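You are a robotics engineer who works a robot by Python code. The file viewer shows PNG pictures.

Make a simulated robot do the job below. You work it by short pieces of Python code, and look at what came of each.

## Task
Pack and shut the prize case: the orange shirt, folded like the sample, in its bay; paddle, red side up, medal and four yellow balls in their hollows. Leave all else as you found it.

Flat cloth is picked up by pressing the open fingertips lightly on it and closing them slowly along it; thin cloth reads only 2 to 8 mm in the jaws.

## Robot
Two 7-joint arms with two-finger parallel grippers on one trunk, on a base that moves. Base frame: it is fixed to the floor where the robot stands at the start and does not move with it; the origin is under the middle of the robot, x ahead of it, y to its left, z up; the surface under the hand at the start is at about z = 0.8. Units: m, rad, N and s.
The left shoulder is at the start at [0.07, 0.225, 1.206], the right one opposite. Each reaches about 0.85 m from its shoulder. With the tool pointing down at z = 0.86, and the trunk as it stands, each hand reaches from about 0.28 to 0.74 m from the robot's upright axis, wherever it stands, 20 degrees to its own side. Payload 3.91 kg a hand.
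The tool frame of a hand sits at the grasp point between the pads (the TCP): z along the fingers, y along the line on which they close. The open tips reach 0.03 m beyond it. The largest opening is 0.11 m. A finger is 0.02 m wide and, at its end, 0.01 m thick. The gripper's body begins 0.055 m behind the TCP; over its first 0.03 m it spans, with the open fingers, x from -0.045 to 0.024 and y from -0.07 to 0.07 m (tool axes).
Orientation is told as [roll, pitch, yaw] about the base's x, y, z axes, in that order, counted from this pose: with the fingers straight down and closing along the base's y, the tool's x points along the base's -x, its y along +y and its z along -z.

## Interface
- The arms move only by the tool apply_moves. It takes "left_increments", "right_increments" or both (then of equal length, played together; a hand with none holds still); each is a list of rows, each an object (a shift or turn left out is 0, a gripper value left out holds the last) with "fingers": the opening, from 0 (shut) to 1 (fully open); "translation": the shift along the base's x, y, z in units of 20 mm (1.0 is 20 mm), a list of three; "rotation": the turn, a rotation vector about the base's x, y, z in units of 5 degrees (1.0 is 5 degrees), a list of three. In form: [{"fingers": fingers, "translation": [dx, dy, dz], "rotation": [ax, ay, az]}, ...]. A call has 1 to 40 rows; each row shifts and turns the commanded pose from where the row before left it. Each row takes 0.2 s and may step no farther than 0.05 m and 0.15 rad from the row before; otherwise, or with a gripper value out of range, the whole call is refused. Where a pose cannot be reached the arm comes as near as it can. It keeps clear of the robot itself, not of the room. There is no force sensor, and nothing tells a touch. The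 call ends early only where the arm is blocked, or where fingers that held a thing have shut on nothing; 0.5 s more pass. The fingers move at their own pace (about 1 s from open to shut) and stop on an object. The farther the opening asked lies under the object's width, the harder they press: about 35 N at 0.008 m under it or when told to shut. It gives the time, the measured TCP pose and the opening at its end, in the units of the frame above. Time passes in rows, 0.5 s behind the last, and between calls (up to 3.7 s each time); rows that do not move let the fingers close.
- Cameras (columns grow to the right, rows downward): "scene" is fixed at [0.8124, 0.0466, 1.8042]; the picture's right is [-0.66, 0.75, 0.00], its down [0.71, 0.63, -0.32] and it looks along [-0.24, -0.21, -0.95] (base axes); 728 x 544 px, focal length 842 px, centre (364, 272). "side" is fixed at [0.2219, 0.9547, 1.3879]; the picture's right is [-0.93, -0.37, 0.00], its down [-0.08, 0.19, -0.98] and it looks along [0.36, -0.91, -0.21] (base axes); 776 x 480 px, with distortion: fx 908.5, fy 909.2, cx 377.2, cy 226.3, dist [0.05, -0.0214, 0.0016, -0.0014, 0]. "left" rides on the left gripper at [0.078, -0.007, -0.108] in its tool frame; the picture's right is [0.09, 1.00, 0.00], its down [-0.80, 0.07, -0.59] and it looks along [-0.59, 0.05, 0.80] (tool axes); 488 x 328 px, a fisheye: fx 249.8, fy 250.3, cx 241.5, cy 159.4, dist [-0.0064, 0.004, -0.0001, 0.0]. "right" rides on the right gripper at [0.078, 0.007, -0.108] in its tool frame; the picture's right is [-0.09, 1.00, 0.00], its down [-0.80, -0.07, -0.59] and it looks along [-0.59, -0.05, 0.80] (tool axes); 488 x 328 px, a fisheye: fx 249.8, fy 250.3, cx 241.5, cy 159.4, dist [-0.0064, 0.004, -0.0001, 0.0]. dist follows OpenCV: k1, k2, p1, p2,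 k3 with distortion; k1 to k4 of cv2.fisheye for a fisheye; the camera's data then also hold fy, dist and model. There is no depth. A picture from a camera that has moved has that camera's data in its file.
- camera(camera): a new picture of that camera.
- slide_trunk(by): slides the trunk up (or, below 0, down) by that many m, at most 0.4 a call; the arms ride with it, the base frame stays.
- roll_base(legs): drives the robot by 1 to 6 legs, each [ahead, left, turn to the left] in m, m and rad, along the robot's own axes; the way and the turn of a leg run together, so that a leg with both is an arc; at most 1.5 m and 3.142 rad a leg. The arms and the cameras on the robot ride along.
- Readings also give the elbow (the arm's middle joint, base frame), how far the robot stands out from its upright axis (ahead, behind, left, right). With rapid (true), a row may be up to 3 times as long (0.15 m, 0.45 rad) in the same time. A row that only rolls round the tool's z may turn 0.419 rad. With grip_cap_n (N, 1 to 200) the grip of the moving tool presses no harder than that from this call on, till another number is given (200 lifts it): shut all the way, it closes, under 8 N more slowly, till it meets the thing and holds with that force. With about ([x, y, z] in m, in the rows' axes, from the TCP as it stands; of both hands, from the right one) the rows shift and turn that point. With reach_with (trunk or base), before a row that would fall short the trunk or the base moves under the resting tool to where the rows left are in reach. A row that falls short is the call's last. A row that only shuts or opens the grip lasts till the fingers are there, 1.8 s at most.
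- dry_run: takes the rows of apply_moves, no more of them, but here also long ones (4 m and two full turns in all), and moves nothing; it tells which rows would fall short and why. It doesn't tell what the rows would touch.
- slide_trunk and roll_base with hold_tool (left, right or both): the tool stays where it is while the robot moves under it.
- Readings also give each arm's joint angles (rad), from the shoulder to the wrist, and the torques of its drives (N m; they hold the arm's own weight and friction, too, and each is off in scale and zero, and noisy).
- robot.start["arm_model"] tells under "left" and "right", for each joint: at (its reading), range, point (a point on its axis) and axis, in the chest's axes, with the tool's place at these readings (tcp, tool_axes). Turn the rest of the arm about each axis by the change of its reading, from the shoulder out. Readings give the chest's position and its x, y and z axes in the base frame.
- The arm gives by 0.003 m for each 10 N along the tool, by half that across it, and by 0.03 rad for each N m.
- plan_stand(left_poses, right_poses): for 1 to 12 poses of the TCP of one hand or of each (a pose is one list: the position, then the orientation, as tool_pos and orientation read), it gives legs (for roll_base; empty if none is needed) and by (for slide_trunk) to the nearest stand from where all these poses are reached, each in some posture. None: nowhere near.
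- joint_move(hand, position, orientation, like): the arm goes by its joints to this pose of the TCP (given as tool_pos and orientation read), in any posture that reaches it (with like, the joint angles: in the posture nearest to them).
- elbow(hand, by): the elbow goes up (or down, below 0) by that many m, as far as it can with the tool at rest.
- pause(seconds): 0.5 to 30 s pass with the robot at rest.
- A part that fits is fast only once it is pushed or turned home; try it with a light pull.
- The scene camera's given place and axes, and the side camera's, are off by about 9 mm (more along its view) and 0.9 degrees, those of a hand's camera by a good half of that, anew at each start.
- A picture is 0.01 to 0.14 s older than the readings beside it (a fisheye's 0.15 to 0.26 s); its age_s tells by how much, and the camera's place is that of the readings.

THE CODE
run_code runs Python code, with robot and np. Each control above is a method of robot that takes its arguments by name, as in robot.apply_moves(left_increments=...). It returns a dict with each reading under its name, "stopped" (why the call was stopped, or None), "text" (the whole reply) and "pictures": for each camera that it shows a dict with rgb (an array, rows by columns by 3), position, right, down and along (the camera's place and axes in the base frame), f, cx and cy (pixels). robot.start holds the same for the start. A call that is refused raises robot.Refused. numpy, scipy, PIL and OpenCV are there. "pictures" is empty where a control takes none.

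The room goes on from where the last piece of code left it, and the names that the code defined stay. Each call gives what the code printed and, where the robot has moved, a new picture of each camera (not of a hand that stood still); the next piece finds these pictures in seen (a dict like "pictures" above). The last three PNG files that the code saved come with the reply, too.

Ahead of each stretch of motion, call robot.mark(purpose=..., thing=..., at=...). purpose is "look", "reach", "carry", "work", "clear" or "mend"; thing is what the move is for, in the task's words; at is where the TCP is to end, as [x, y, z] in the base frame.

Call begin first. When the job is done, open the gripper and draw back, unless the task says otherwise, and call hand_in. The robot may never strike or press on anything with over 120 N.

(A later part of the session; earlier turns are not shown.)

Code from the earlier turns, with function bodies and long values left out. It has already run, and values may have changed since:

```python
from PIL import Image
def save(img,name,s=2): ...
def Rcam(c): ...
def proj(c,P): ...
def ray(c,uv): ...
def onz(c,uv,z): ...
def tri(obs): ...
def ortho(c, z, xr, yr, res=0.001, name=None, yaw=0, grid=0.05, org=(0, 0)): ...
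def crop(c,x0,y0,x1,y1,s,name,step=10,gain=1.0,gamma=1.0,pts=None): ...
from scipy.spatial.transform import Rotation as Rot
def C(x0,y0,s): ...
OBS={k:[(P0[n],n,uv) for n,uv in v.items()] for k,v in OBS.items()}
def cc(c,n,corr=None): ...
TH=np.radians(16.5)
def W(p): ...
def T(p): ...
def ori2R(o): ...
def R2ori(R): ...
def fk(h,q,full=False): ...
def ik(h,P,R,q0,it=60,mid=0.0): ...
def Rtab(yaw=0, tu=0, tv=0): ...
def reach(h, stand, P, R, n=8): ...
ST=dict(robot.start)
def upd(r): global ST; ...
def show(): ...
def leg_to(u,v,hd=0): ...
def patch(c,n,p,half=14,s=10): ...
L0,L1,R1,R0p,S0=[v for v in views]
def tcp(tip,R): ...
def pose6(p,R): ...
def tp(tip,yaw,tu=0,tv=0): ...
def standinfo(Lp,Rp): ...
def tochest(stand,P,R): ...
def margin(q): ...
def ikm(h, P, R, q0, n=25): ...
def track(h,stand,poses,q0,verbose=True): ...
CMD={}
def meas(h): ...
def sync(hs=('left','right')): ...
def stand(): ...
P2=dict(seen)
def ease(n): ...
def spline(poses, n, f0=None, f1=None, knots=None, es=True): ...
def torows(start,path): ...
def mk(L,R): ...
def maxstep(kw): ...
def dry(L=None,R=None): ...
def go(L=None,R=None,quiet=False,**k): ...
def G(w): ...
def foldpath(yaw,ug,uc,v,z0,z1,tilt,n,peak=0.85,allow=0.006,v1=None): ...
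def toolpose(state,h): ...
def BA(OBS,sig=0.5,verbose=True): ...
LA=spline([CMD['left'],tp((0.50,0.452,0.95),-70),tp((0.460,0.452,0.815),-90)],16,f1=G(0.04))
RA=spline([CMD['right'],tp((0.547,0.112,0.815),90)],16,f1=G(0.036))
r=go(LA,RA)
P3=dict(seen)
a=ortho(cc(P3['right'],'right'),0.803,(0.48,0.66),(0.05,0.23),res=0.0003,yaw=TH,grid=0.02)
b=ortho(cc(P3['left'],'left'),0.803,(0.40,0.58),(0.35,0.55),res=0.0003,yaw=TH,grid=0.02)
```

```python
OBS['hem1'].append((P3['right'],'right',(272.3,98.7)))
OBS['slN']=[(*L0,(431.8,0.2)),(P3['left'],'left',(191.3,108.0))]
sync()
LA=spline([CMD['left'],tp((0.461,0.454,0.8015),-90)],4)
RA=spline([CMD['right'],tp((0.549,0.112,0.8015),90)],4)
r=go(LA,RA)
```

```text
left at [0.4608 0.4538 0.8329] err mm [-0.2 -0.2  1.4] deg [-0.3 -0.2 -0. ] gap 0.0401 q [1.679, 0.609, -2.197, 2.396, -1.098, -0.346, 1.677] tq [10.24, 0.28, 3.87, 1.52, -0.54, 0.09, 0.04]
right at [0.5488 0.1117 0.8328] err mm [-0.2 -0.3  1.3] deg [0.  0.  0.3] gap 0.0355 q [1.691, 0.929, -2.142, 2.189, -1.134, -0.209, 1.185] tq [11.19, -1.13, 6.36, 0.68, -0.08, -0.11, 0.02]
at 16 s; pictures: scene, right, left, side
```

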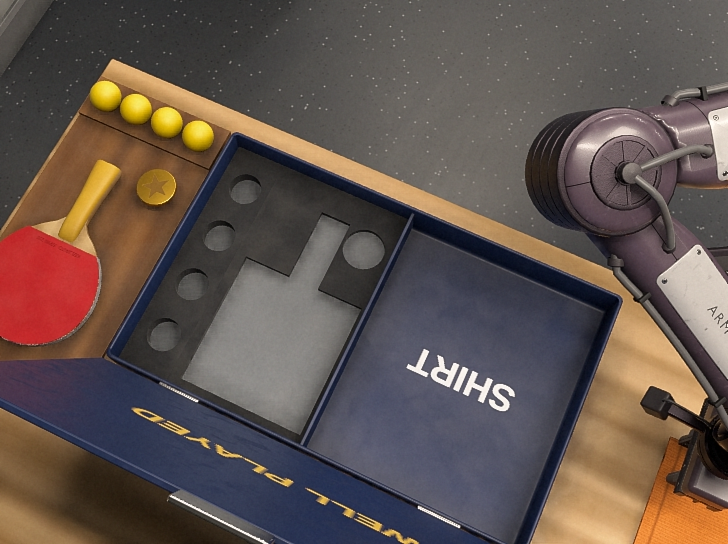

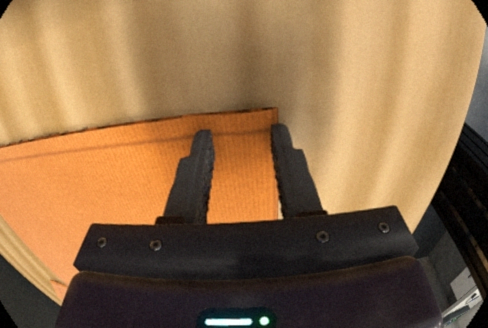

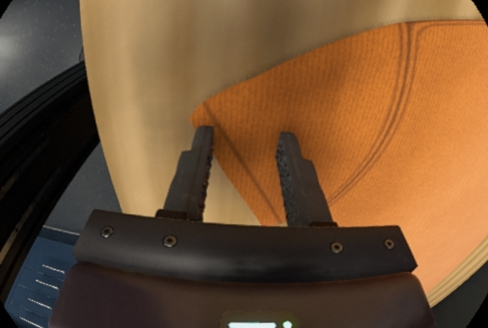

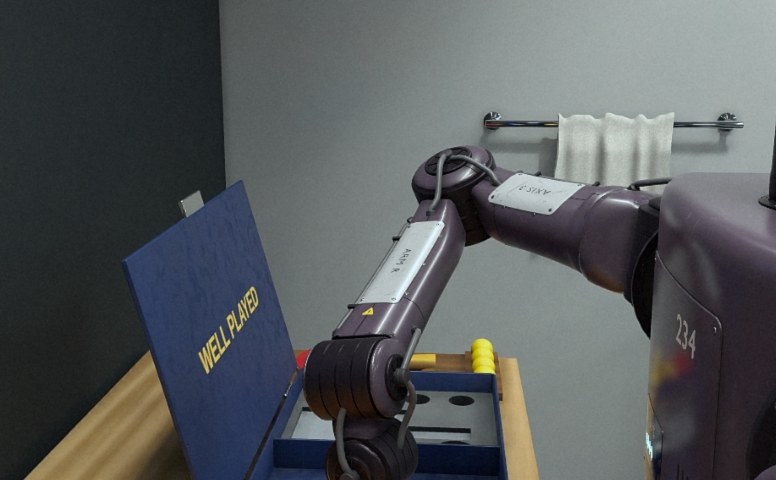

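```python
print(proj(cc(seen['right'],'right'),W([0.526,0.092,0.803])), proj(cc(seen['left'],'left'),W([0.4223,0.4665,0.803])))
LA=spline([CMD['left'],tp((0.461,0.454,0.7995),-90)],2)
RA=spline([CMD['right'],tp((0.549,0.112,0.7995),90)],2)
r=go(LA,RA)
```

```text
[277.41173102 108.04430756] [185.23514235 119.37606057]
left at [0.4609 0.4538 0.8325] err mm [-0.1 -0.2  3. ] deg [-0.3 -0.2 -0. ] gap 0.0401 q [1.677, 0.613, -2.197, 2.393, -1.096, -0.344, 1.67] tq [10.02, 0.36, 3.08, 0.98, -0.48, 0.13, 0.01]
right at [0.5487 0.1118 0.8323] err mm [-0.3 -0.2  2.8] deg [ 0.  -0.2  0.3] gap 0.0355 q [1.688, 0.929, -2.142, 2.189, -1.133, -0.215, 1.185] tq [10.05, -1.48, 4.85, 0.98, 0.02, 0.07, 0.06]
at 17 s; pictures: scene, side
```

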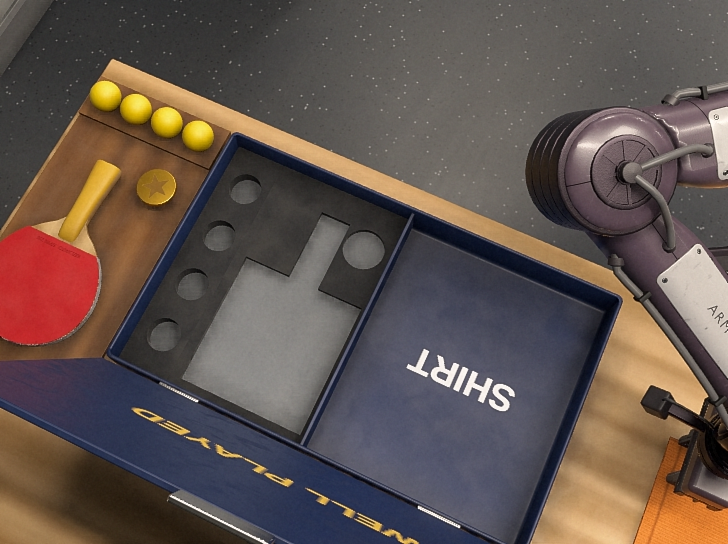

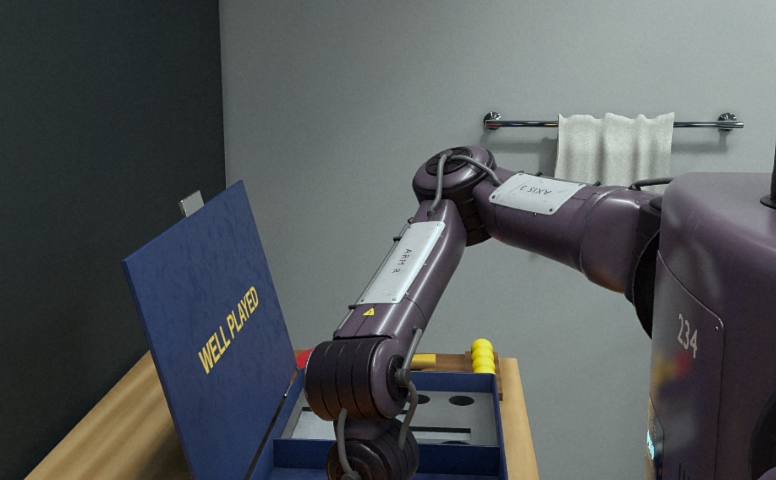

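```python
def pinch(h,w0,dirv,n=6,wend=0.012,keep=1.0,dz=0.0):
    # close from w0; the hand shifts along dirv so that the finger on that side stays put
    P,R=CMD[h]; d=np.array(dirv,float); out=[]
    for i in range(1,n+1):
        w=w0+(wend-w0)*i/n; out.append((P+d*keep*(w0-w)/2+[0,0,dz*i/n],R,G(w)))
    Pe=P+d*keep*(w0-0.005)/2+[0,0,dz]
    out+=[(Pe,R,0.0),(Pe,R,0.0)]
    return out
robot.mark(purpose='work',thing='orange shirt: pinch and fold the near side in',at=W([0.72,0.454,0.85]).tolist())
r=go(pinch('left',0.04,(1,0,0),dz=0.0005),pinch('right',0.036,(1,0,0),dz=0.0005))
```

```text
left at [0.4768 0.4544 0.8325] err mm [-1.7  0.4  2.5] deg [-0.3 -0.1 -0.2] gap 0.004 q [1.686, 0.628, -2.187, 2.353, -1.093, -0.309, 1.618] tq [10.94, -0.11, 3.57, 0.39, -0.36, -0.23, 0.11]
right at [0.5638 0.1116 0.8325] err mm [-0.7 -0.4  2.5] deg [0.  0.  0.1] gap 0.0036 q [1.688, 0.909, -2.128, 2.136, -1.134, -0.183, 1.164] tq [10.09, -1.97, 5.99, 0.38, 0.04, -0.28, 0.1]
at 19 s; pictures: scene, right, left, side
```

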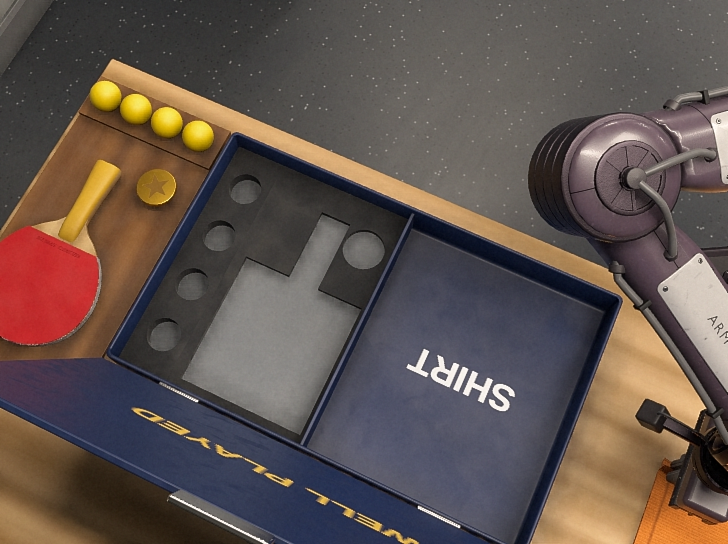

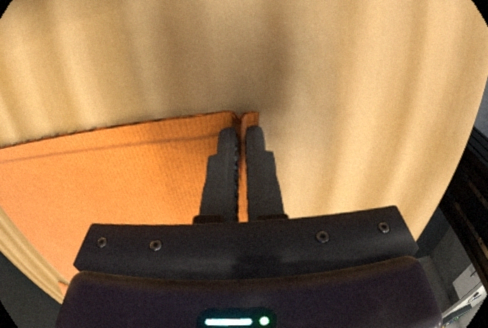

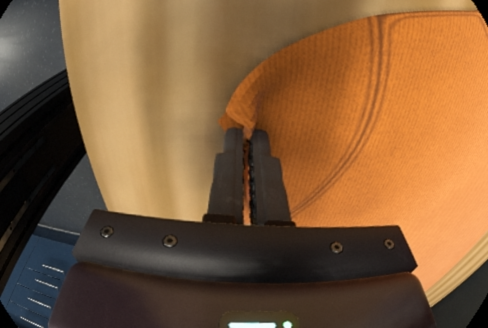

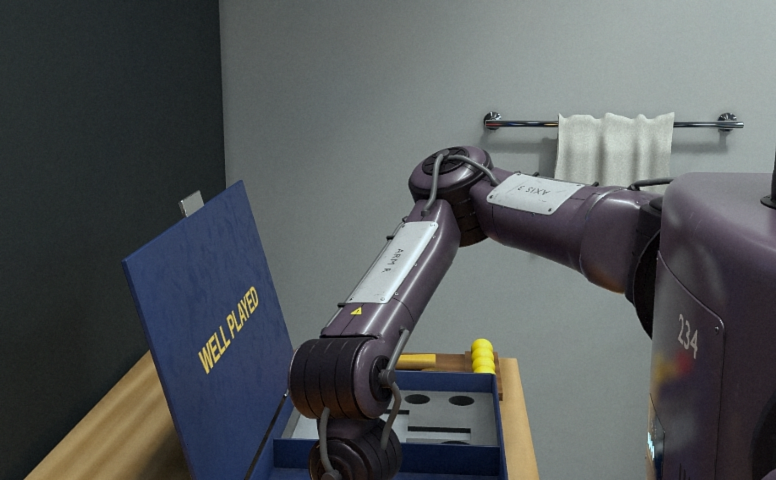

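```python
LF=foldpath(-90,0.4785,0.604,0.454,0.803,0.82,24,16); RF=foldpath(90,0.5645,0.604,0.112,0.803,0.818,32,16)
print(maxstep(mk(LF,RF)))
d=dry(LF,RF)
if 'every row' in d['text']: r=go(LF,RF)
```

```text
{'left_increments': (np.float64(0.028), np.float64(0.038), 16), 'right_increments': (np.float64(0.01), np.float64(0.051), 16)}
every row is in reach
left at [0.7359 0.4541 0.847 ] err mm [ 0.2  0.1 -0.4] deg [-0.1 -0.4 -0.1] gap 0.0038 q [1.67, 0.065, -2.384, 0.922, -1.264, 0.859, 0.778] tq [20.26, 0.77, 2.94, -3.93, -0.88, 0.58, 0.02]
right at [0.6543 0.112  0.8436] err mm [ 0.9 -0.   0.2] deg [ 0.2 -0.   0. ] gap 0.0036 q [1.7, 0.367, -2.306, 1.271, -1.347, 0.731, 0.745] tq [18.77, -0.59, 5.39, -2.39, -0.72, 0.37, 0.02]
at 25 s; pictures: scene, right, left, side
```

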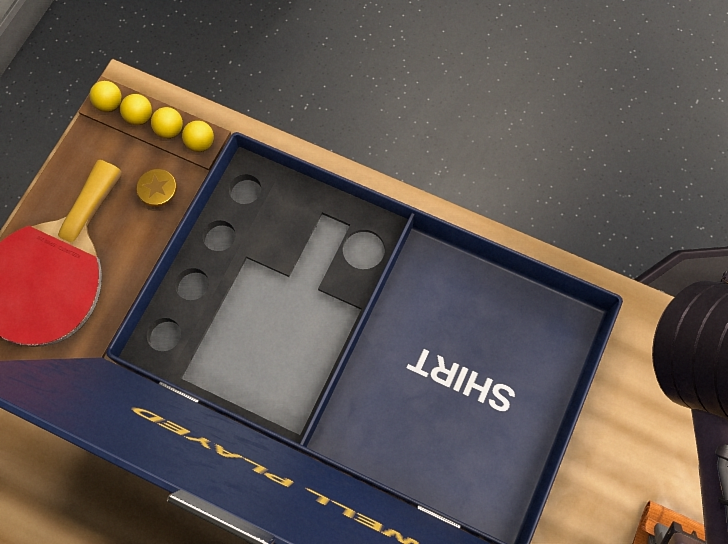

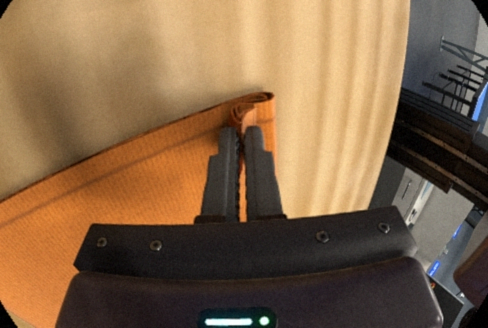

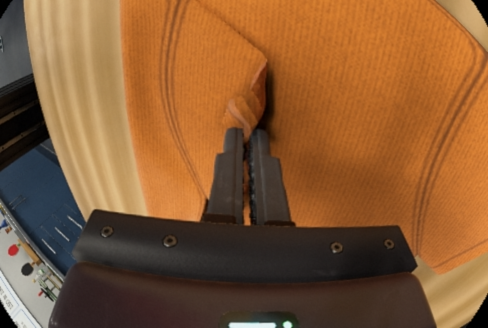

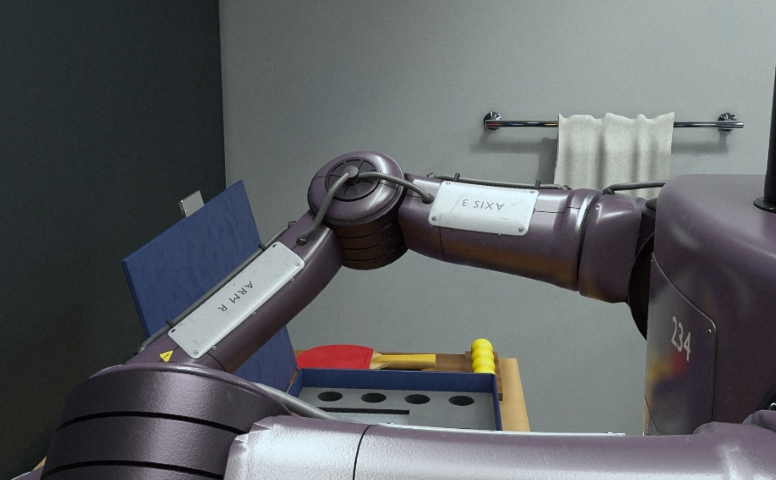

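```python
P4=dict(seen)
a=ortho(cc(P4['right'],'right'),0.806,(0.55,0.85),(0.05,0.30),res=0.0004,yaw=TH,grid=0.02)
b=ortho(cc(P4['left'],'left'),0.806,(0.55,0.85),(0.30,0.62),res=0.0004,yaw=TH,grid=0.02)
Image.fromarray(np.hstack([b[:750],a[:750]])).save('a.png')
Image.fromarray(np.hstack([crop(P4['right'],190,70,300,180,6,None),crop(P4['left'],190,40,300,150,6,None)])).save('b.png')
```

```text
at 25 s; pictures: a.png, b.png
```

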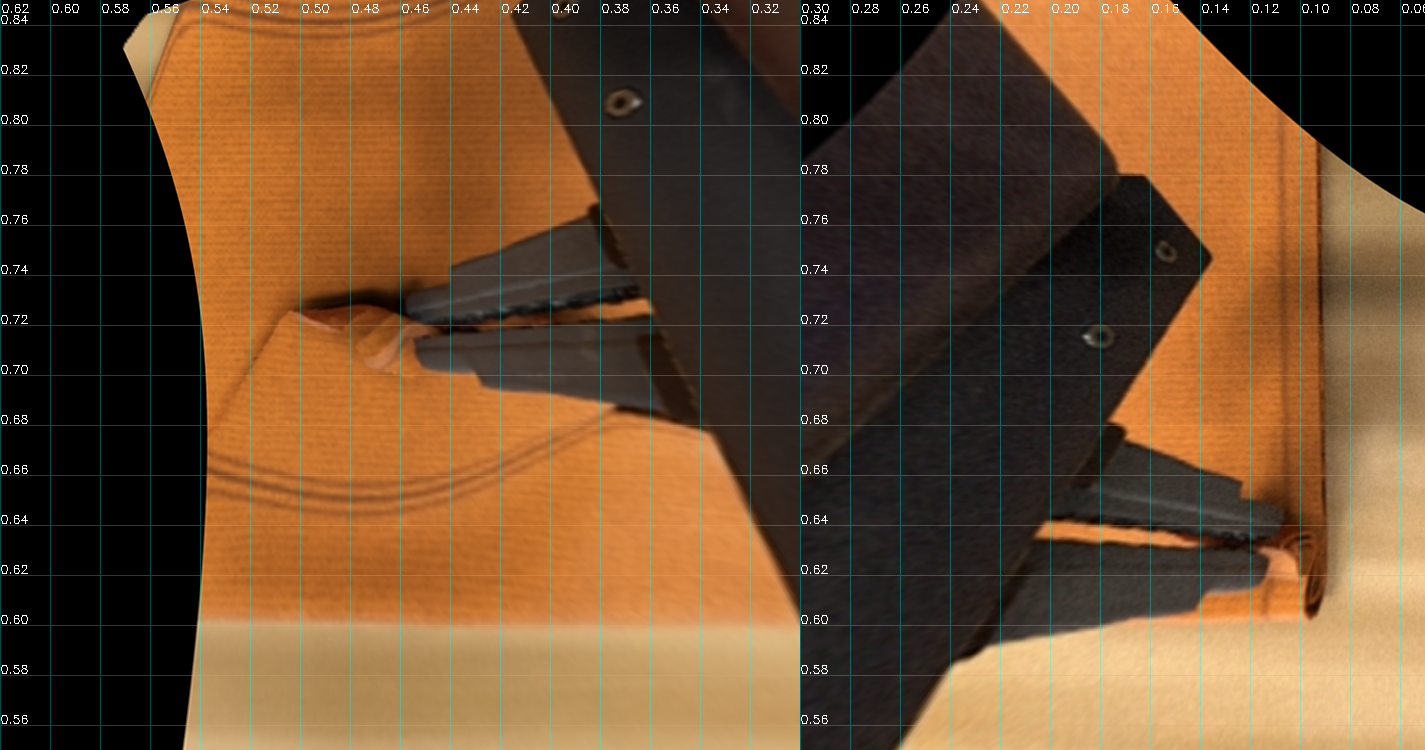

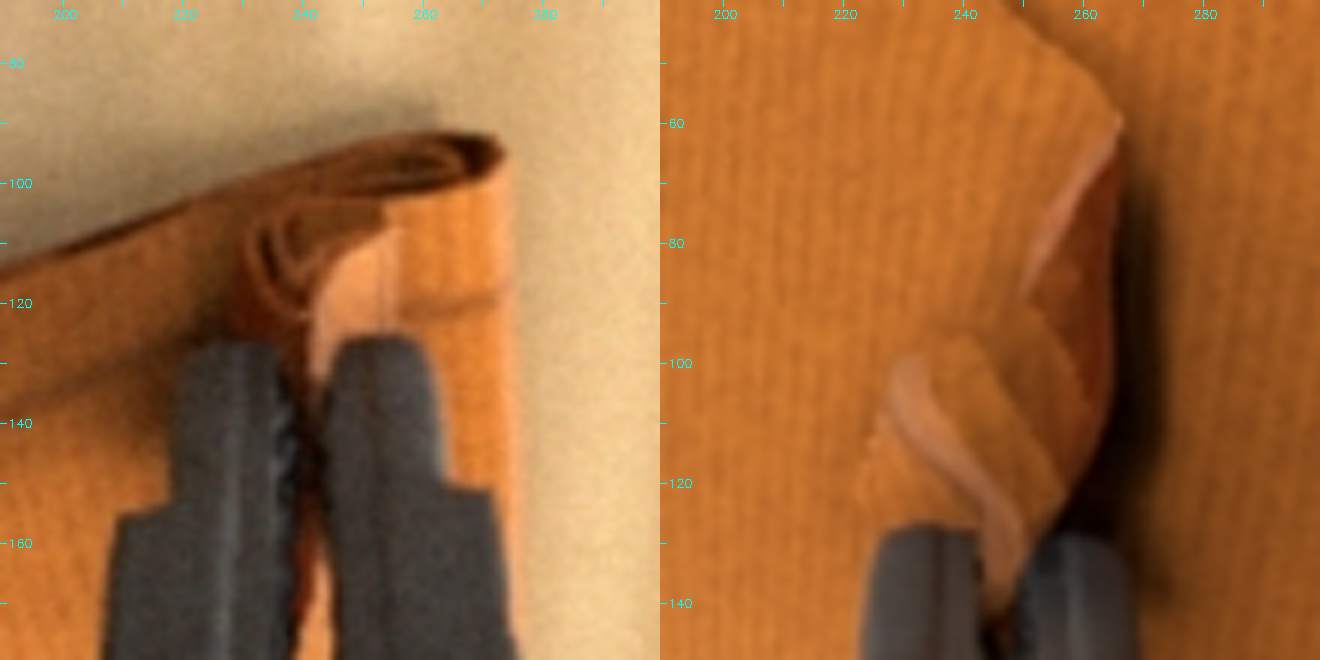

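```python
robot.mark(purpose='clear',thing='orange shirt, near flap',at=W([0.82,0.454,0.92]).tolist())
def tipof(h): P,R=CMD[h]; return P+0.03*R[:,2]
tl,tr=tipof('left'),tipof('right')
L=[(*tp(tl+[0,0,0.001],-90,-24),G(0.022)),(*tp(tl+[0.002,0,0.002],-90,-23),None)]
L+=spline([L[-1][:2],tp(tl+[0.03,0,0.002],-90,-15),tp(tl+[0.06,0,0.012],-90,-7),tp((0.815,0.454,0.885),-90,0)],10)
R=[(*tp(tr+[0,0,0.002],90,-32),G(0.022)),(*tp(tr+[0.002,0,0.003],90,-31),None)]
R+=spline([R[-1][:2],tp(tr+[0.03,0,0.003],90,-22),tp(tr+[0.06,0,0.014],90,-12),tp((0.745,0.115,0.885),90,0)],10)
L[-3]=(*L[-3][:2],G(0.04)); R[-3]=(*R[-3][:2],G(0.036))
d=dry(L,R)
if 'every row' in d['text']: r=go(L,R)
```

```text
every row is in reach
left at [0.8144 0.4548 0.9144] err mm [-0.6  0.8 -0.6] deg [-0.2  0.  -0.1] gap 0.0397 q [1.815, 0.237, -2.178, 1.11, -1.164, 0.449, 0.895] tq [20.08, -0.19, 4.91, -3.72, -0.36, 0.31, 0.03]
right at [0.7454 0.1152 0.916 ] err mm [0.4 0.2 1. ] deg [-0.   0.1  0.3] gap 0.0355 q [1.913, 0.567, -2.178, 1.541, -1.159, 0.297, 0.941] tq [17.49, -1.38, 7.1, -2.39, 0.11, 0.0, 0.0]
at 28 s; pictures: scene, right, left, side
```

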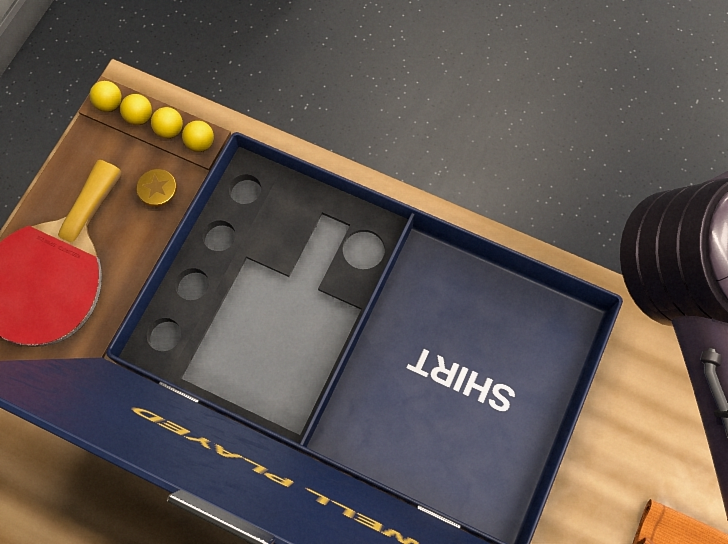

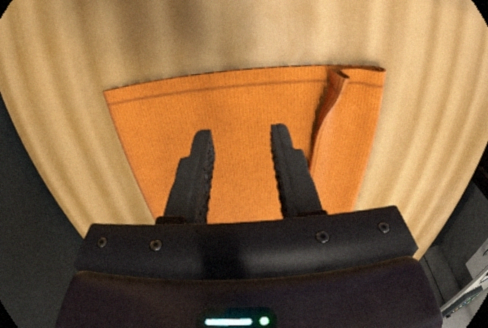

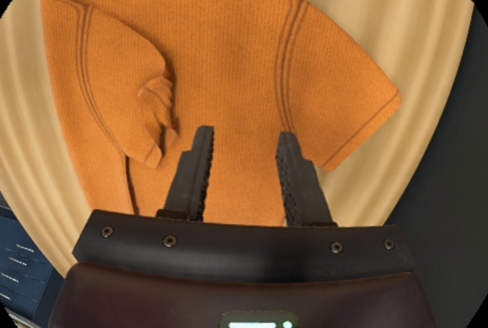

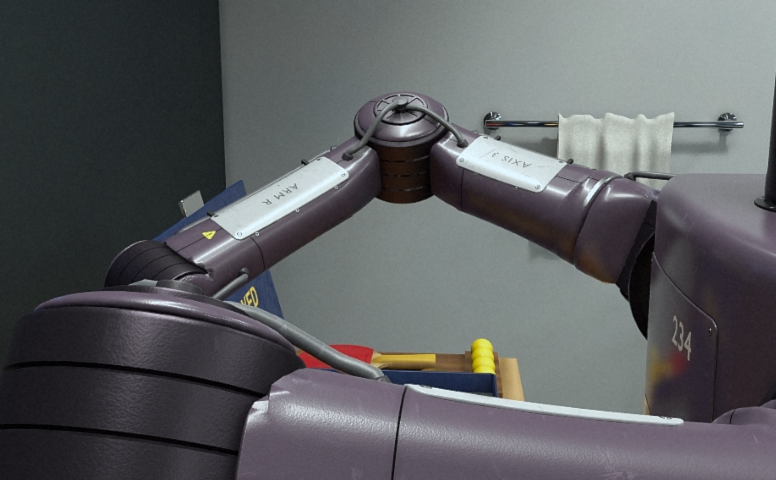

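```python
P5=dict(seen)
a=ortho(cc(P5['right'],'right'),0.806,(0.57,1.0),(0.05,0.33),res=0.0005,yaw=TH,grid=0.02)
b=ortho(cc(P5['left'],'left'),0.806,(0.57,1.0),(0.22,0.62),res=0.0005,yaw=TH,grid=0.02)
Image.fromarray(np.hstack([b[:860],a[:860]])).save('a.png')
Image.fromarray(np.hstack([crop(P5['right'],285,50,405,190,6,None),crop(P5['left'],90,50,210,190,6,None)])).save('b.png')
```

```text
at 28 s; pictures: a.png, b.png
```

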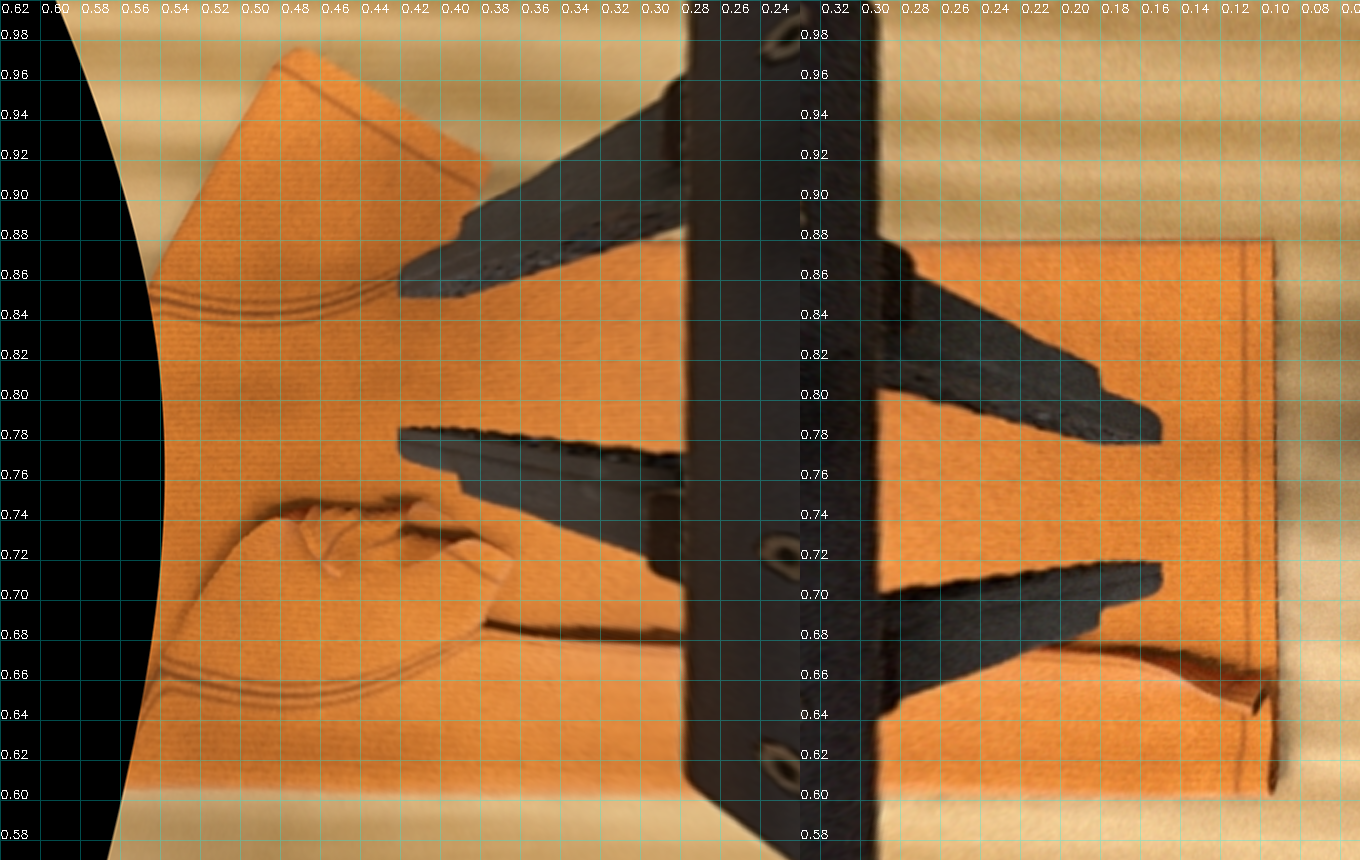

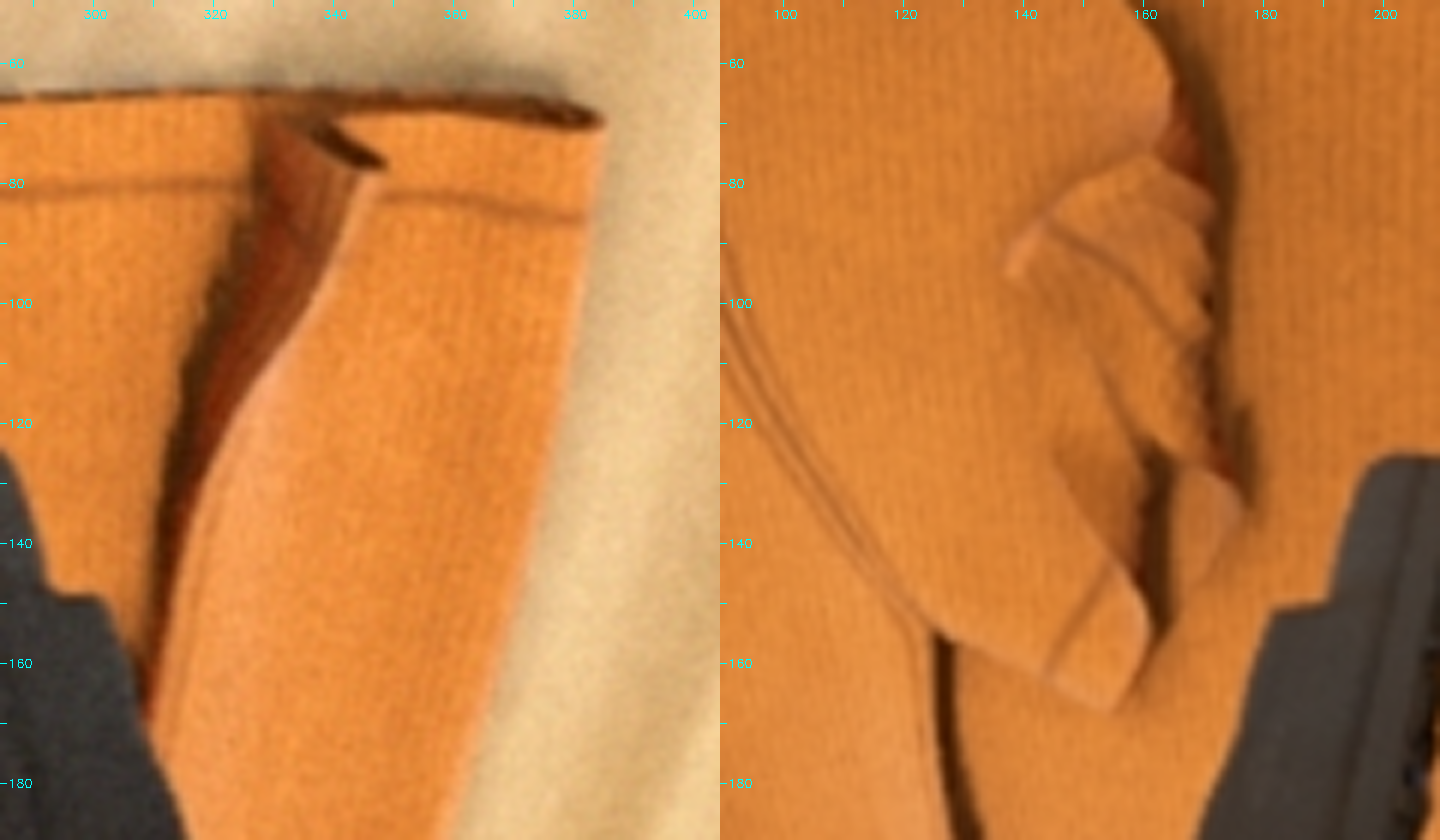

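```python
Image.fromarray(np.hstack([crop(P2['right'],370,40,488,328,3,None,gamma=0.5,step=20),crop(P4['right'],370,40,488,328,3,None,gamma=0.5,step=20),crop(P3['right'],370,40,488,328,3,None,gamma=0.5,step=20),crop(P4['left'],0,40,118,328,3,None,gamma=0.5,step=20)])).save('a.png')
def onplane(c,uv,ax,val):
    o=T(c['position']); d=T(ray(c,uv)); return np.round(o+d*(val-o[ax])/d[ax],3)
cs=cc(P5['side'],'side')
for uv in [(650,420),(652,250),(680,175)]: print(onplane(cs,uv,1,0.32),onplane(cs,uv,1,0.19))
for Pp,uv in ((P2,(450,275)),(P2,(485,220)),(P4,(455,260)),(P4,(485,225))):
    c=cc(Pp['right'],'right'); print(T(c['position']),T(ray(c,uv)),[onplane(c,uv,0,u) for u in (0.33,0.25,0.19)])
```

```text
[0.358 0.32  1.162] [0.329 0.19  1.105]
[0.363 0.32  1.268] [0.335 0.19  1.237]
[0.35  0.32  1.313] [0.319 0.19  1.292]
[0.54549468 0.02642314 1.10404586] [-0.65596618  0.72115839 -0.22279801] [array([0.33 , 0.263, 1.031]), array([0.25 , 0.351, 1.004]), array([0.19 , 0.417, 0.983])]
[0.54549468 0.02642314 1.10404586] [-0.77813581  0.55165012 -0.30031119] [array([0.33 , 0.179, 1.021]), array([0.25 , 0.236, 0.99 ]), array([0.19 , 0.278, 0.967])]
[0.70467995 0.0301512  0.93465572] [-0.71686676  0.68294604  0.14030945] [array([0.33 , 0.387, 1.008]), array([0.25 , 0.463, 1.024]), array([0.19 , 0.52 , 1.035])]
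[0.70467995 0.0301512  0.93465572] [-0.81347249  0.55753234  0.16559046] [array([0.33 , 0.287, 1.011]), array([0.25 , 0.342, 1.027]), array([0.19 , 0.383, 1.039])]
at 28 s; pictures: a.png
```

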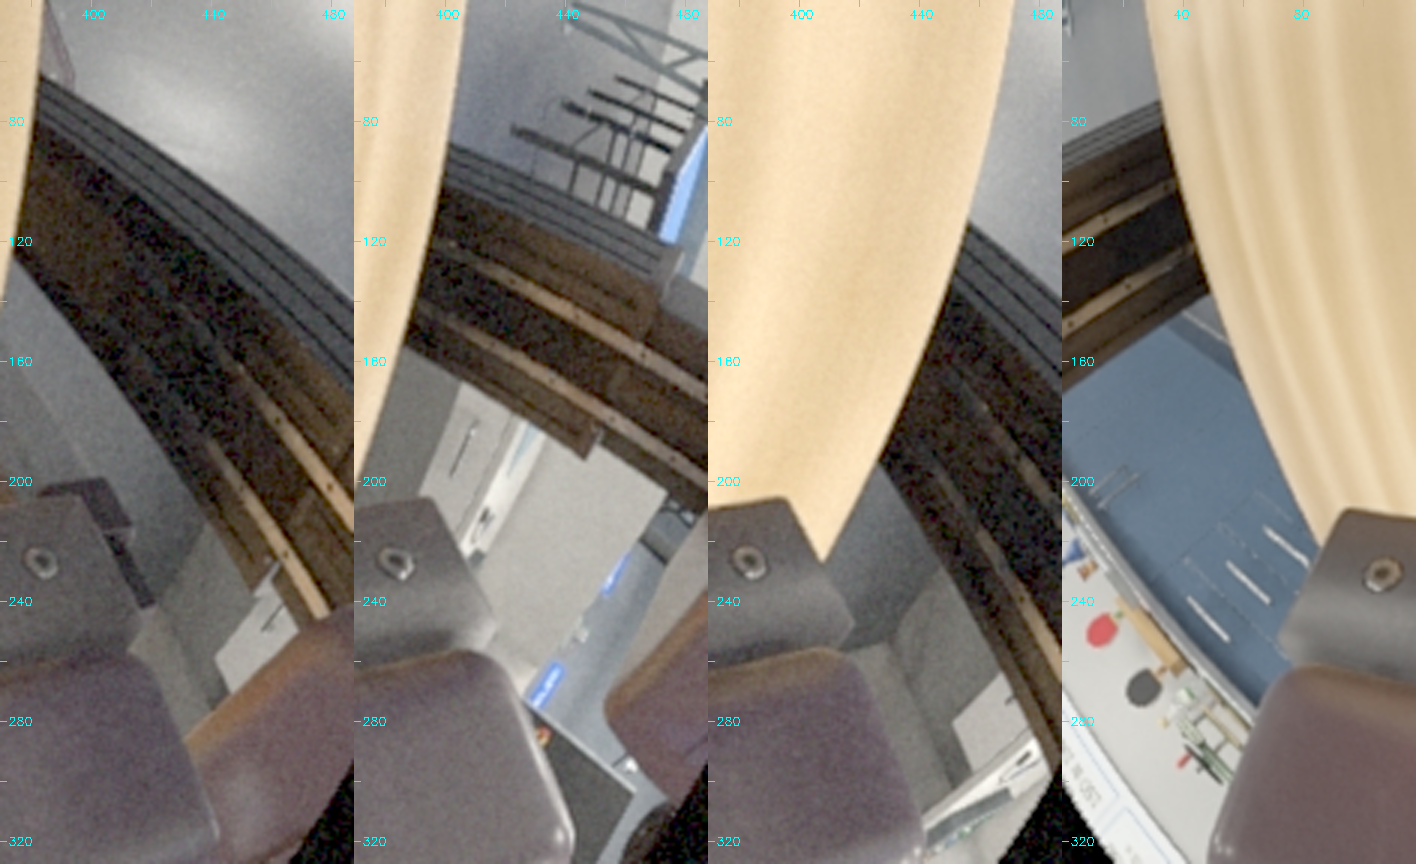

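```python
def segd(a,b,c,d,n=12):
    s=np.linspace(0,1,n)[:,None]; A=a+(b-a)*s; B=c+(d-c)*s
    return np.linalg.norm(A[:,None]-B[None],axis=2).min()
def caps(h,q,stand):
    p,R,pts,ax=fk(h,q,True); Rs=Rot.from_euler('z',stand[2],degrees=True).as_matrix(); o=np.array([stand[0],stand[1],stand[3]])
    f=lambda x:Rs@(x+[0.004,0,0])+o
    return {'upper':(f(pts[1]),f(pts[3]),0.05),'elbow':(f(pts[3]-0.03*ax[3]),f(pts[3]+0.03*ax[3]),0.052),'fore':(f(pts[3]),f(pts[4]),0.04),'j5':(f(pts[4]-0.025*ax[4]),f(pts[4]+0.025*ax[4]),0.048),'j6':(f(pts[5]),f(p-0.12*R[:,2]),0.048),
      'body':(f(p+R@[-0.01,-0.045,-0.09]),f(p+R@[-0.01,0.045,-0.09]),0.04),'cam':(f(p+R@[0.03,0,-0.135]),f(p+R@[0.095,0,-0.125]),0.022)}
def lidd(cp,ang=105.5):
    a=np.radians(ang); dirv=np.array([-np.cos(a),0,np.sin(a)]); H=np.array([0.728,0,0.857]); best=(9,'')
    for k,(A,B,r) in cp.items():
        X=A+(B-A)*np.linspace(0,1,15)[:,None]
        s=np.clip((X-H)@dirv,0,0.32); v=np.clip(X[:,1],-0.538,-0.023); Q=H+s[:,None]*dirv; Q[:,1]=v
        d=np.linalg.norm(X-Q,axis=1).min()-r
        if d<best[0]: best=(round(d,3),k)
    return best
def chestd(cp,stand):
    Rs=Rot.from_euler('z',stand[2],degrees=True).as_matrix(); best=(9,'')
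    for k,(A,B,r) in cp.items():
        if k=='upper': continue
        X=(A+(B-A)*np.linspace(0,1,15)[:,None]-[stand[0],stand[1],stand[3]])@Rs
        Q=np.clip(X,[-0.05,-0.14,-0.21],[0.14,0.14,0.1]); d=np.linalg.norm(X-Q,axis=1).min()-r
        if d<best[0]: best=(round(d,3),k)
    return best
def both(stand,Lp,Rp,q0L=None,q0R=None):
    qs={}
    for h,ps,q0 in (('left',Lp,q0L),('right',Rp,q0R)):
        q=np.array(q0 if q0 is not None else ST[h+'_joint angles']); qs[h]=[]
        for P,R in ps:
            q,e=ikm(h,*tochest(stand,P,R),q); qs[h].append((q,e))
    for (ql,el),(qr,er) in zip(qs['left'],qs['right']):
        a,b=caps('left',ql,stand),caps('right',qr,stand)
        d=min((round(segd(A,B,Cc,D)-r-s,3),k,m) for k,(A,B,r) in a.items() for m,(Cc,D,s) in b.items())
        print('  L e%.3f m%.2f'%(el,margin(ql)),np.round(ql,1),'R e%.3f m%.2f'%(er,margin(qr)),np.round(qr,1),'arms',d[0],d[1],d[2],'lid',*min(lidd(a),lidd(b)),'chest',*min(chestd(a,stand),chestd(b,stand)))
    return qs
for sv in (0.32,0.36):
    st=(0.32,sv,0,1.206); print(st)
    both(st,[tp((0.925,0.456,0.885),-90),tp((0.948,0.458,0.803),-90),tp((0.68,0.458,0.82),-90,35)],[tp((0.855,0.112,0.885),90),tp((0.861,0.112,0.803),90),tp((0.765,0.112,0.82),90,35)])
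def crossposes(l=8):
    Lp=[tp((0.773,0.13,0.85),-135,-l),tp((0.773,0.12,0.803),-180,-l),tp((0.773,0.34,1.0),-180,-l,-10),tp((0.773,0.55,0.83),-180,-l,-30),tp((0.773,0.55,0.803),-180,-l)]
    Rp=[tp((0.633,0.13,0.85),45,l),tp((0.633,0.12,0.803),0,l),tp((0.633,0.34,1.0),0,l,-10),tp((0.633,0.55,0.83),0,l,-30),tp((0.633,0.55,0.803),0,l)]
    return Lp,Rp
for st in [(0.32,0.34,0,1.206),(0.25,0.34,0,1.206),(0.27,0.25,0,1.206),(0.25,0.5,0,1.206)]:
    print(st); both(st,*crossposes())
```

```text
(0.32, 0.32, 0, 1.206)
  L e0.000 m0.30 [ 1.8  0.2 -2.2  1.1 -1.2  0.5  0.9] R e0.000 m0.31 [ 1.9  0.6 -2.2  1.5 -1.2  0.3  0.9] arms 0.193 j5 j5 lid 0.062 cam chest 0.196 elbow
  L e0.000 m0.34 [ 1.6  0.1 -2.2  0.7 -1.1  0.4  0.7] R e0.000 m0.34 [ 1.6  0.6 -2.1  1.4 -1.1  0.1  0.8] arms 0.197 j5 j5 lid 0.041 fore chest 0.193 elbow
  L e0.000 m0.15 [ 1.5  0.6 -2.2  2.4 -1.3 -1.1  1.8] R e0.000 m0.29 [ 0.6  1.1 -1.   2.2 -0.8 -1.   0.5] arms 0.241 j5 j6 lid 0.062 cam chest 0.046 j6
(0.32, 0.36, 0, 1.206)
  L e0.000 m0.33 [ 1.8  0.1 -2.2  1.  -1.1  0.5  1. ] R e0.000 m0.28 [ 1.9  0.7 -2.2  1.5 -1.2  0.3  0.8] arms 0.19 j5 j5 lid 0.062 cam chest 0.184 elbow
  L e0.000 m0.33 [ 1.5 -0.  -2.2  0.6 -1.1  0.5  0.8] R e0.000 m0.33 [ 1.6  0.6 -2.1  1.4 -1.1  0.1  0.7] arms 0.193 j5 j5 lid 0.05 fore chest 0.181 elbow
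  L e0.000 m0.21 [ 1.7  0.1 -2.3  2.3 -1.3 -0.9  2.2] R e0.000 m0.28 [ 0.4  1.3 -0.9  2.2 -0.7 -0.9  0.4] arms 0.218 j5 j6 lid 0.062 cam chest 0.034 j5
(0.32, 0.34, 0, 1.206)
  L e0.035 m0.02 [ 1.4 -0.4 -1.5  0.8 -1.4 -0.1  0.3] R e0.000 m0.06 [ 1.8  1.1 -2.1  2.5 -1.2 -0.3  2.1] arms 0.033 body body lid 0.11 body chest 0.099 body
  L e0.052 m0.02 [ 1.2 -0.4 -1.5  0.7 -1.4 -0.2 -0.6] R e0.000 m0.17 [ 1.4  1.1 -1.9  2.3 -1.2 -0.5  2.7] arms 0.055 body body lid 0.112 body chest 0.09 cam
  L e0.000 m0.43 [ 2.1  0.3 -2.   1.7 -1.   0.7 -0.1] R e0.082 m0.02 [ 2.1  0.1 -1.8  1.9 -1.4  0.6  3. ] arms -0.018 j5 j6 lid 0.212 elbow chest 0.103 cam
  L e0.000 m0.45 [ 1.5  1.  -1.9  1.6 -1.   0.5 -1. ] R e0.119 m0.02 [ 1.4 -0.4 -1.7  1.2 -1.4 -0.2  3. ] arms 0.05 body body lid 0.249 elbow chest 0.082 cam
  L e0.000 m0.31 [ 1.7  0.7 -2.1  1.6 -1.2  0.2 -0.6] R e0.032 m0.02 [ 1.1 -0.4 -1.6  1.2 -1.4 -0.5  3. ] arms 0.012 j5 j5 lid 0.255 elbow chest 0.092 cam
(0.25, 0.34, 0, 1.206)
  L e0.071 m0.02 [ 1.6 -0.4 -2.1  0.8 -1.2  0.5  0.5] R e0.000 m0.29 [ 1.8  1.  -2.1  2.2 -1.2 -0.2  2. ] arms 0.025 j5 j5 lid 0.124 body chest 0.143 elbow
  L e0.113 m0.02 [ 1.5 -0.4 -2.2  0.8 -1.1  0.6 -0.3] R e0.000 m0.30 [ 1.5  1.  -1.9  2.1 -1.2 -0.4  2.6] arms 0.019 body body lid 0.112 body chest 0.137 cam
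  L e0.000 m0.41 [ 2.1  0.1 -2.2  1.3 -1.   0.8 -0.3] R e0.048 m0.02 [ 2.1  0.1 -1.8  1.7 -1.4  0.5  3. ] arms -0.001 fore j5 lid 0.251 elbow chest 0.143 cam
  L e0.000 m0.44 [ 1.6  0.8 -2.   1.3 -1.   0.6 -1. ] R e0.108 m0.02 [ 1.4 -0.4 -1.7  1.1 -1.4 -0.2  3. ] arms 0.073 body body lid 0.286 elbow chest 0.12 cam
  L e0.000 m0.31 [ 1.7  0.5 -2.2  1.3 -1.2  0.3 -0.7] R e0.011 m0.02 [ 1.2 -0.4 -1.6  1.1 -1.4 -0.5  3. ] arms 0.027 fore j5 lid 0.292 elbow chest 0.12 elbow
(0.27, 0.25, 0, 1.206)
  L e0.007 m0.02 [ 1.6 -0.4 -2.1  0.7 -1.3  0.6  0.4] R e0.000 m0.28 [ 1.8  0.6 -2.1  2.2 -1.2 -0.2  2.3] arms 0.023 fore j5 lid 0.089 body chest 0.121 cam
  L e0.016 m0.02 [ 1.5 -0.4 -2.   0.7 -1.2  0.4 -0.5] R e0.000 m0.06 [ 1.3  0.7 -1.8  2.1 -1.3 -0.4  2.9] arms 0.006 j5 j5 lid 0.072 body chest 0.098 cam
  L e0.000 m0.37 [ 2.1  0.4 -2.2  1.6 -1.1  0.7 -0.4] R e0.054 m0.02 [ 2.2 -0.3 -1.9  1.4 -1.4  0.7  3. ] arms -0.01 fore j5 lid 0.271 elbow chest 0.109 elbow
  L e0.000 m0.38 [ 1.6  0.9 -2.1  1.2 -1.1  0.7 -1.2] R e0.160 m0.02 [ 1.1 -0.4 -1.4  1.  -1.4 -0.6  2.8] arms 0.079 body body lid 0.209 elbow chest 0.105 elbow
  L e0.000 m0.28 [ 1.7  0.7 -2.2  1.4 -1.2  0.3 -0.9] R e0.080 m0.02 [ 0.9 -0.4 -1.4  1.  -1.4 -0.8  2.7] arms 0.066 j5 j5 lid 0.212 elbow chest 0.08 elbow
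(0.25, 0.5, 0, 1.206)
  L e0.183 m0.02 [ 1.7 -0.4 -2.5  0.8  0.1  0.8  1.3] R e0.000 m0.20 [ 1.3  1.5 -1.5  2.1 -1.3 -0.2  1.3] arms 0.148 body body lid 0.124 body chest 0.141 elbow
  L e0.191 m0.02 [ 1.8 -0.4 -2.5  1.1  0.   0.4  0.5] R e0.000 m0.33 [ 0.9  1.5 -1.3  2.  -1.1 -0.3  2. ] arms 0.078 body body lid 0.112 body chest 0.138 elbow
  L e0.002 m0.02 [ 2.2 -0.4 -2.5  1.  -0.1  1.1  0.5] R e0.016 m0.02 [ 2.2  0.7 -1.9  2.2 -1.4  0.3  3. ] arms 0.038 j5 j6 lid 0.289 elbow chest 0.104 elbow
  L e0.000 m0.54 [ 1.5  0.5 -1.9  1.3 -0.9  0.5 -0.7] R e0.050 m0.02 [ 1.7 -0.4 -2.1  1.3 -1.4  0.2  3. ] arms 0.026 fore j5 lid 0.413 elbow chest 0.139 cam
  L e0.000 m0.35 [ 1.6  0.1 -2.2  1.1 -1.1  0.4 -0.5] R e0.018 m0.02 [ 1.2  0.2 -1.6  1.7 -1.4 -0.4  3. ] arms 0.006 j5 j5 lid 0.278 elbow chest 0.127 cam
at 28 s; pictures: none, as the robot has not moved
```

```python
robot.mark(purpose='reach',thing='orange shirt, far sleeve and hem corner',at=W([0.948,0.458,0.833]).tolist())
r=upd(robot.roll_base(legs=[leg_to(0.32,0.335)])); show(); sync()
LA=spline([CMD['left'],tp((0.948,0.458,0.82),-90)],6,f1=G(0.034))
RA=spline([CMD['right'],tp((0.860,0.113,0.82),90)],6,f1=G(0.034))
LF=foldpath(-90,0.933,0.803,0.458,0.803,0.824,35,12); RF=foldpath(90,0.845,0.803,0.113,0.803,0.816,35,12)
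d=dry(LA+[(*tp((0.948,0.458,0.80),-90),None)]+LF,RA+[(*tp((0.86,0.113,0.80),90),None)]+RF)
if 'every row' in d['text']: r=go(LA,RA)
```

```text
left T pos [0.9273 0.4722 0.9144] ori [  0.3   0.1 -90. ] gap 0.0397 q [1.817, 0.239, -2.176, 1.121, -1.162, 0.438, 0.902] elb [0.68 0.62 1.27]
right T pos [0.8589 0.1325 0.9151] ori [ 0.2  0.  90.4] gap 0.0355 q [1.911, 0.567, -2.178, 1.541, -1.159, 0.297, 0.941] elb [ 0.64 -0.04  1.28]
base [0.3196 0.3373] 0.0 chest z 1.206 t 30.0
every row is in reach
left at [0.9481 0.4572 0.8502] err mm [ 0.1 -0.8  0.2] deg [ 0.1 -0.3 -0. ] gap 0.0338 q [1.634, 0.103, -2.19, 0.841, -1.121, 0.435, 0.824] tq [20.87, 0.13, 3.83, -3.46, -0.29, 0.25, 0.07]
right at [0.8602 0.1132 0.8512] err mm [0.2 0.2 1.2] deg [ 0.1  0.2 -0.2] gap 0.0355 q [1.756, 0.59, -2.169, 1.463, -1.091, 0.204, 0.878] tq [18.25, -0.82, 7.37, -1.56, -0.12, 0.05, 0.09]
at 32 s; pictures: scene, right, left, side
```

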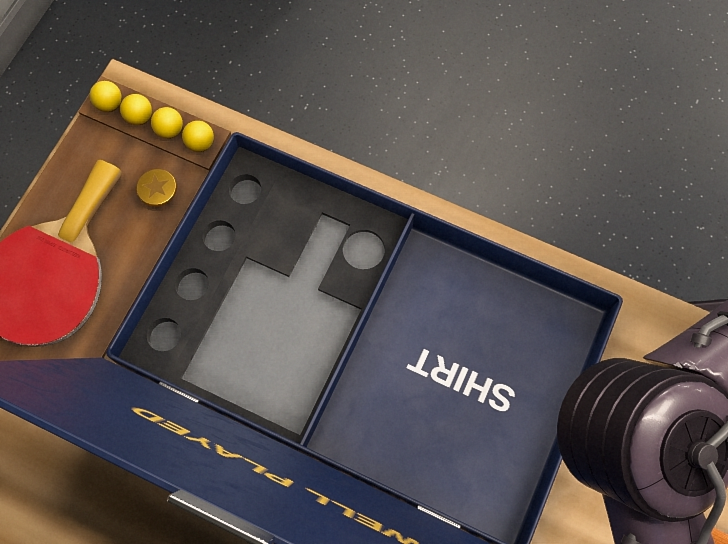

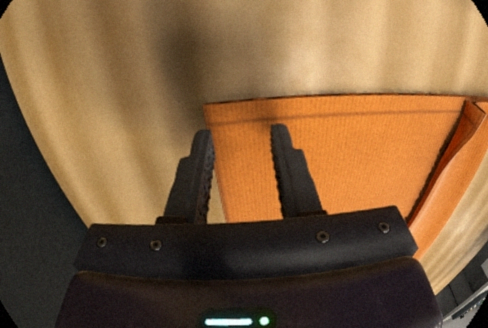

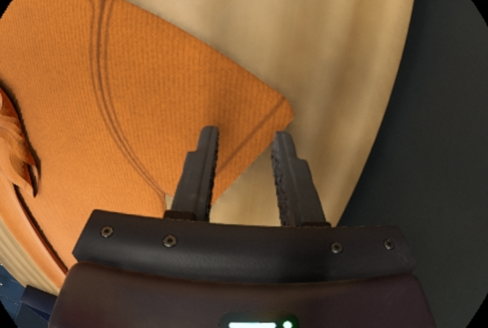

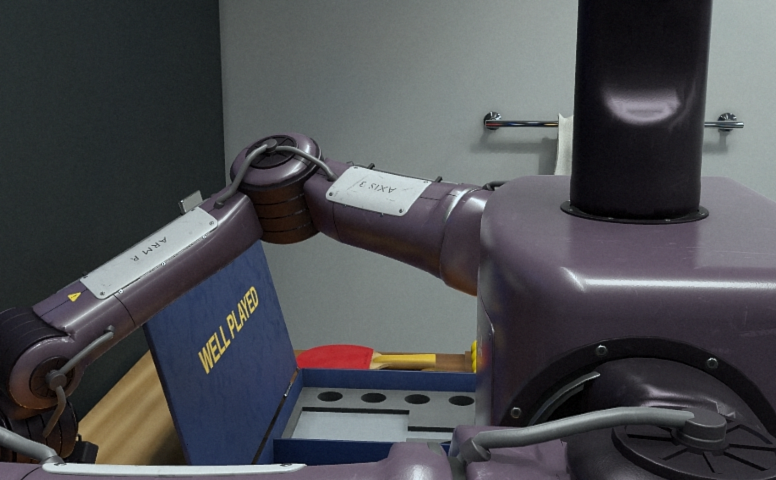

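```python
P6=dict(seen)
a=ortho(cc(P6['right'],'right'),0.804,(0.76,1.0),(0.05,0.23),res=0.0003,yaw=TH,grid=0.02)
b=ortho(cc(P6['left'],'left'),0.804,(0.76,1.0),(0.35,0.55),res=0.0003,yaw=TH,grid=0.02)
Image.fromarray(np.hstack([b[:800],a[:800]])).save('a.png')
```

```text
at 32 s; pictures: a.png
```

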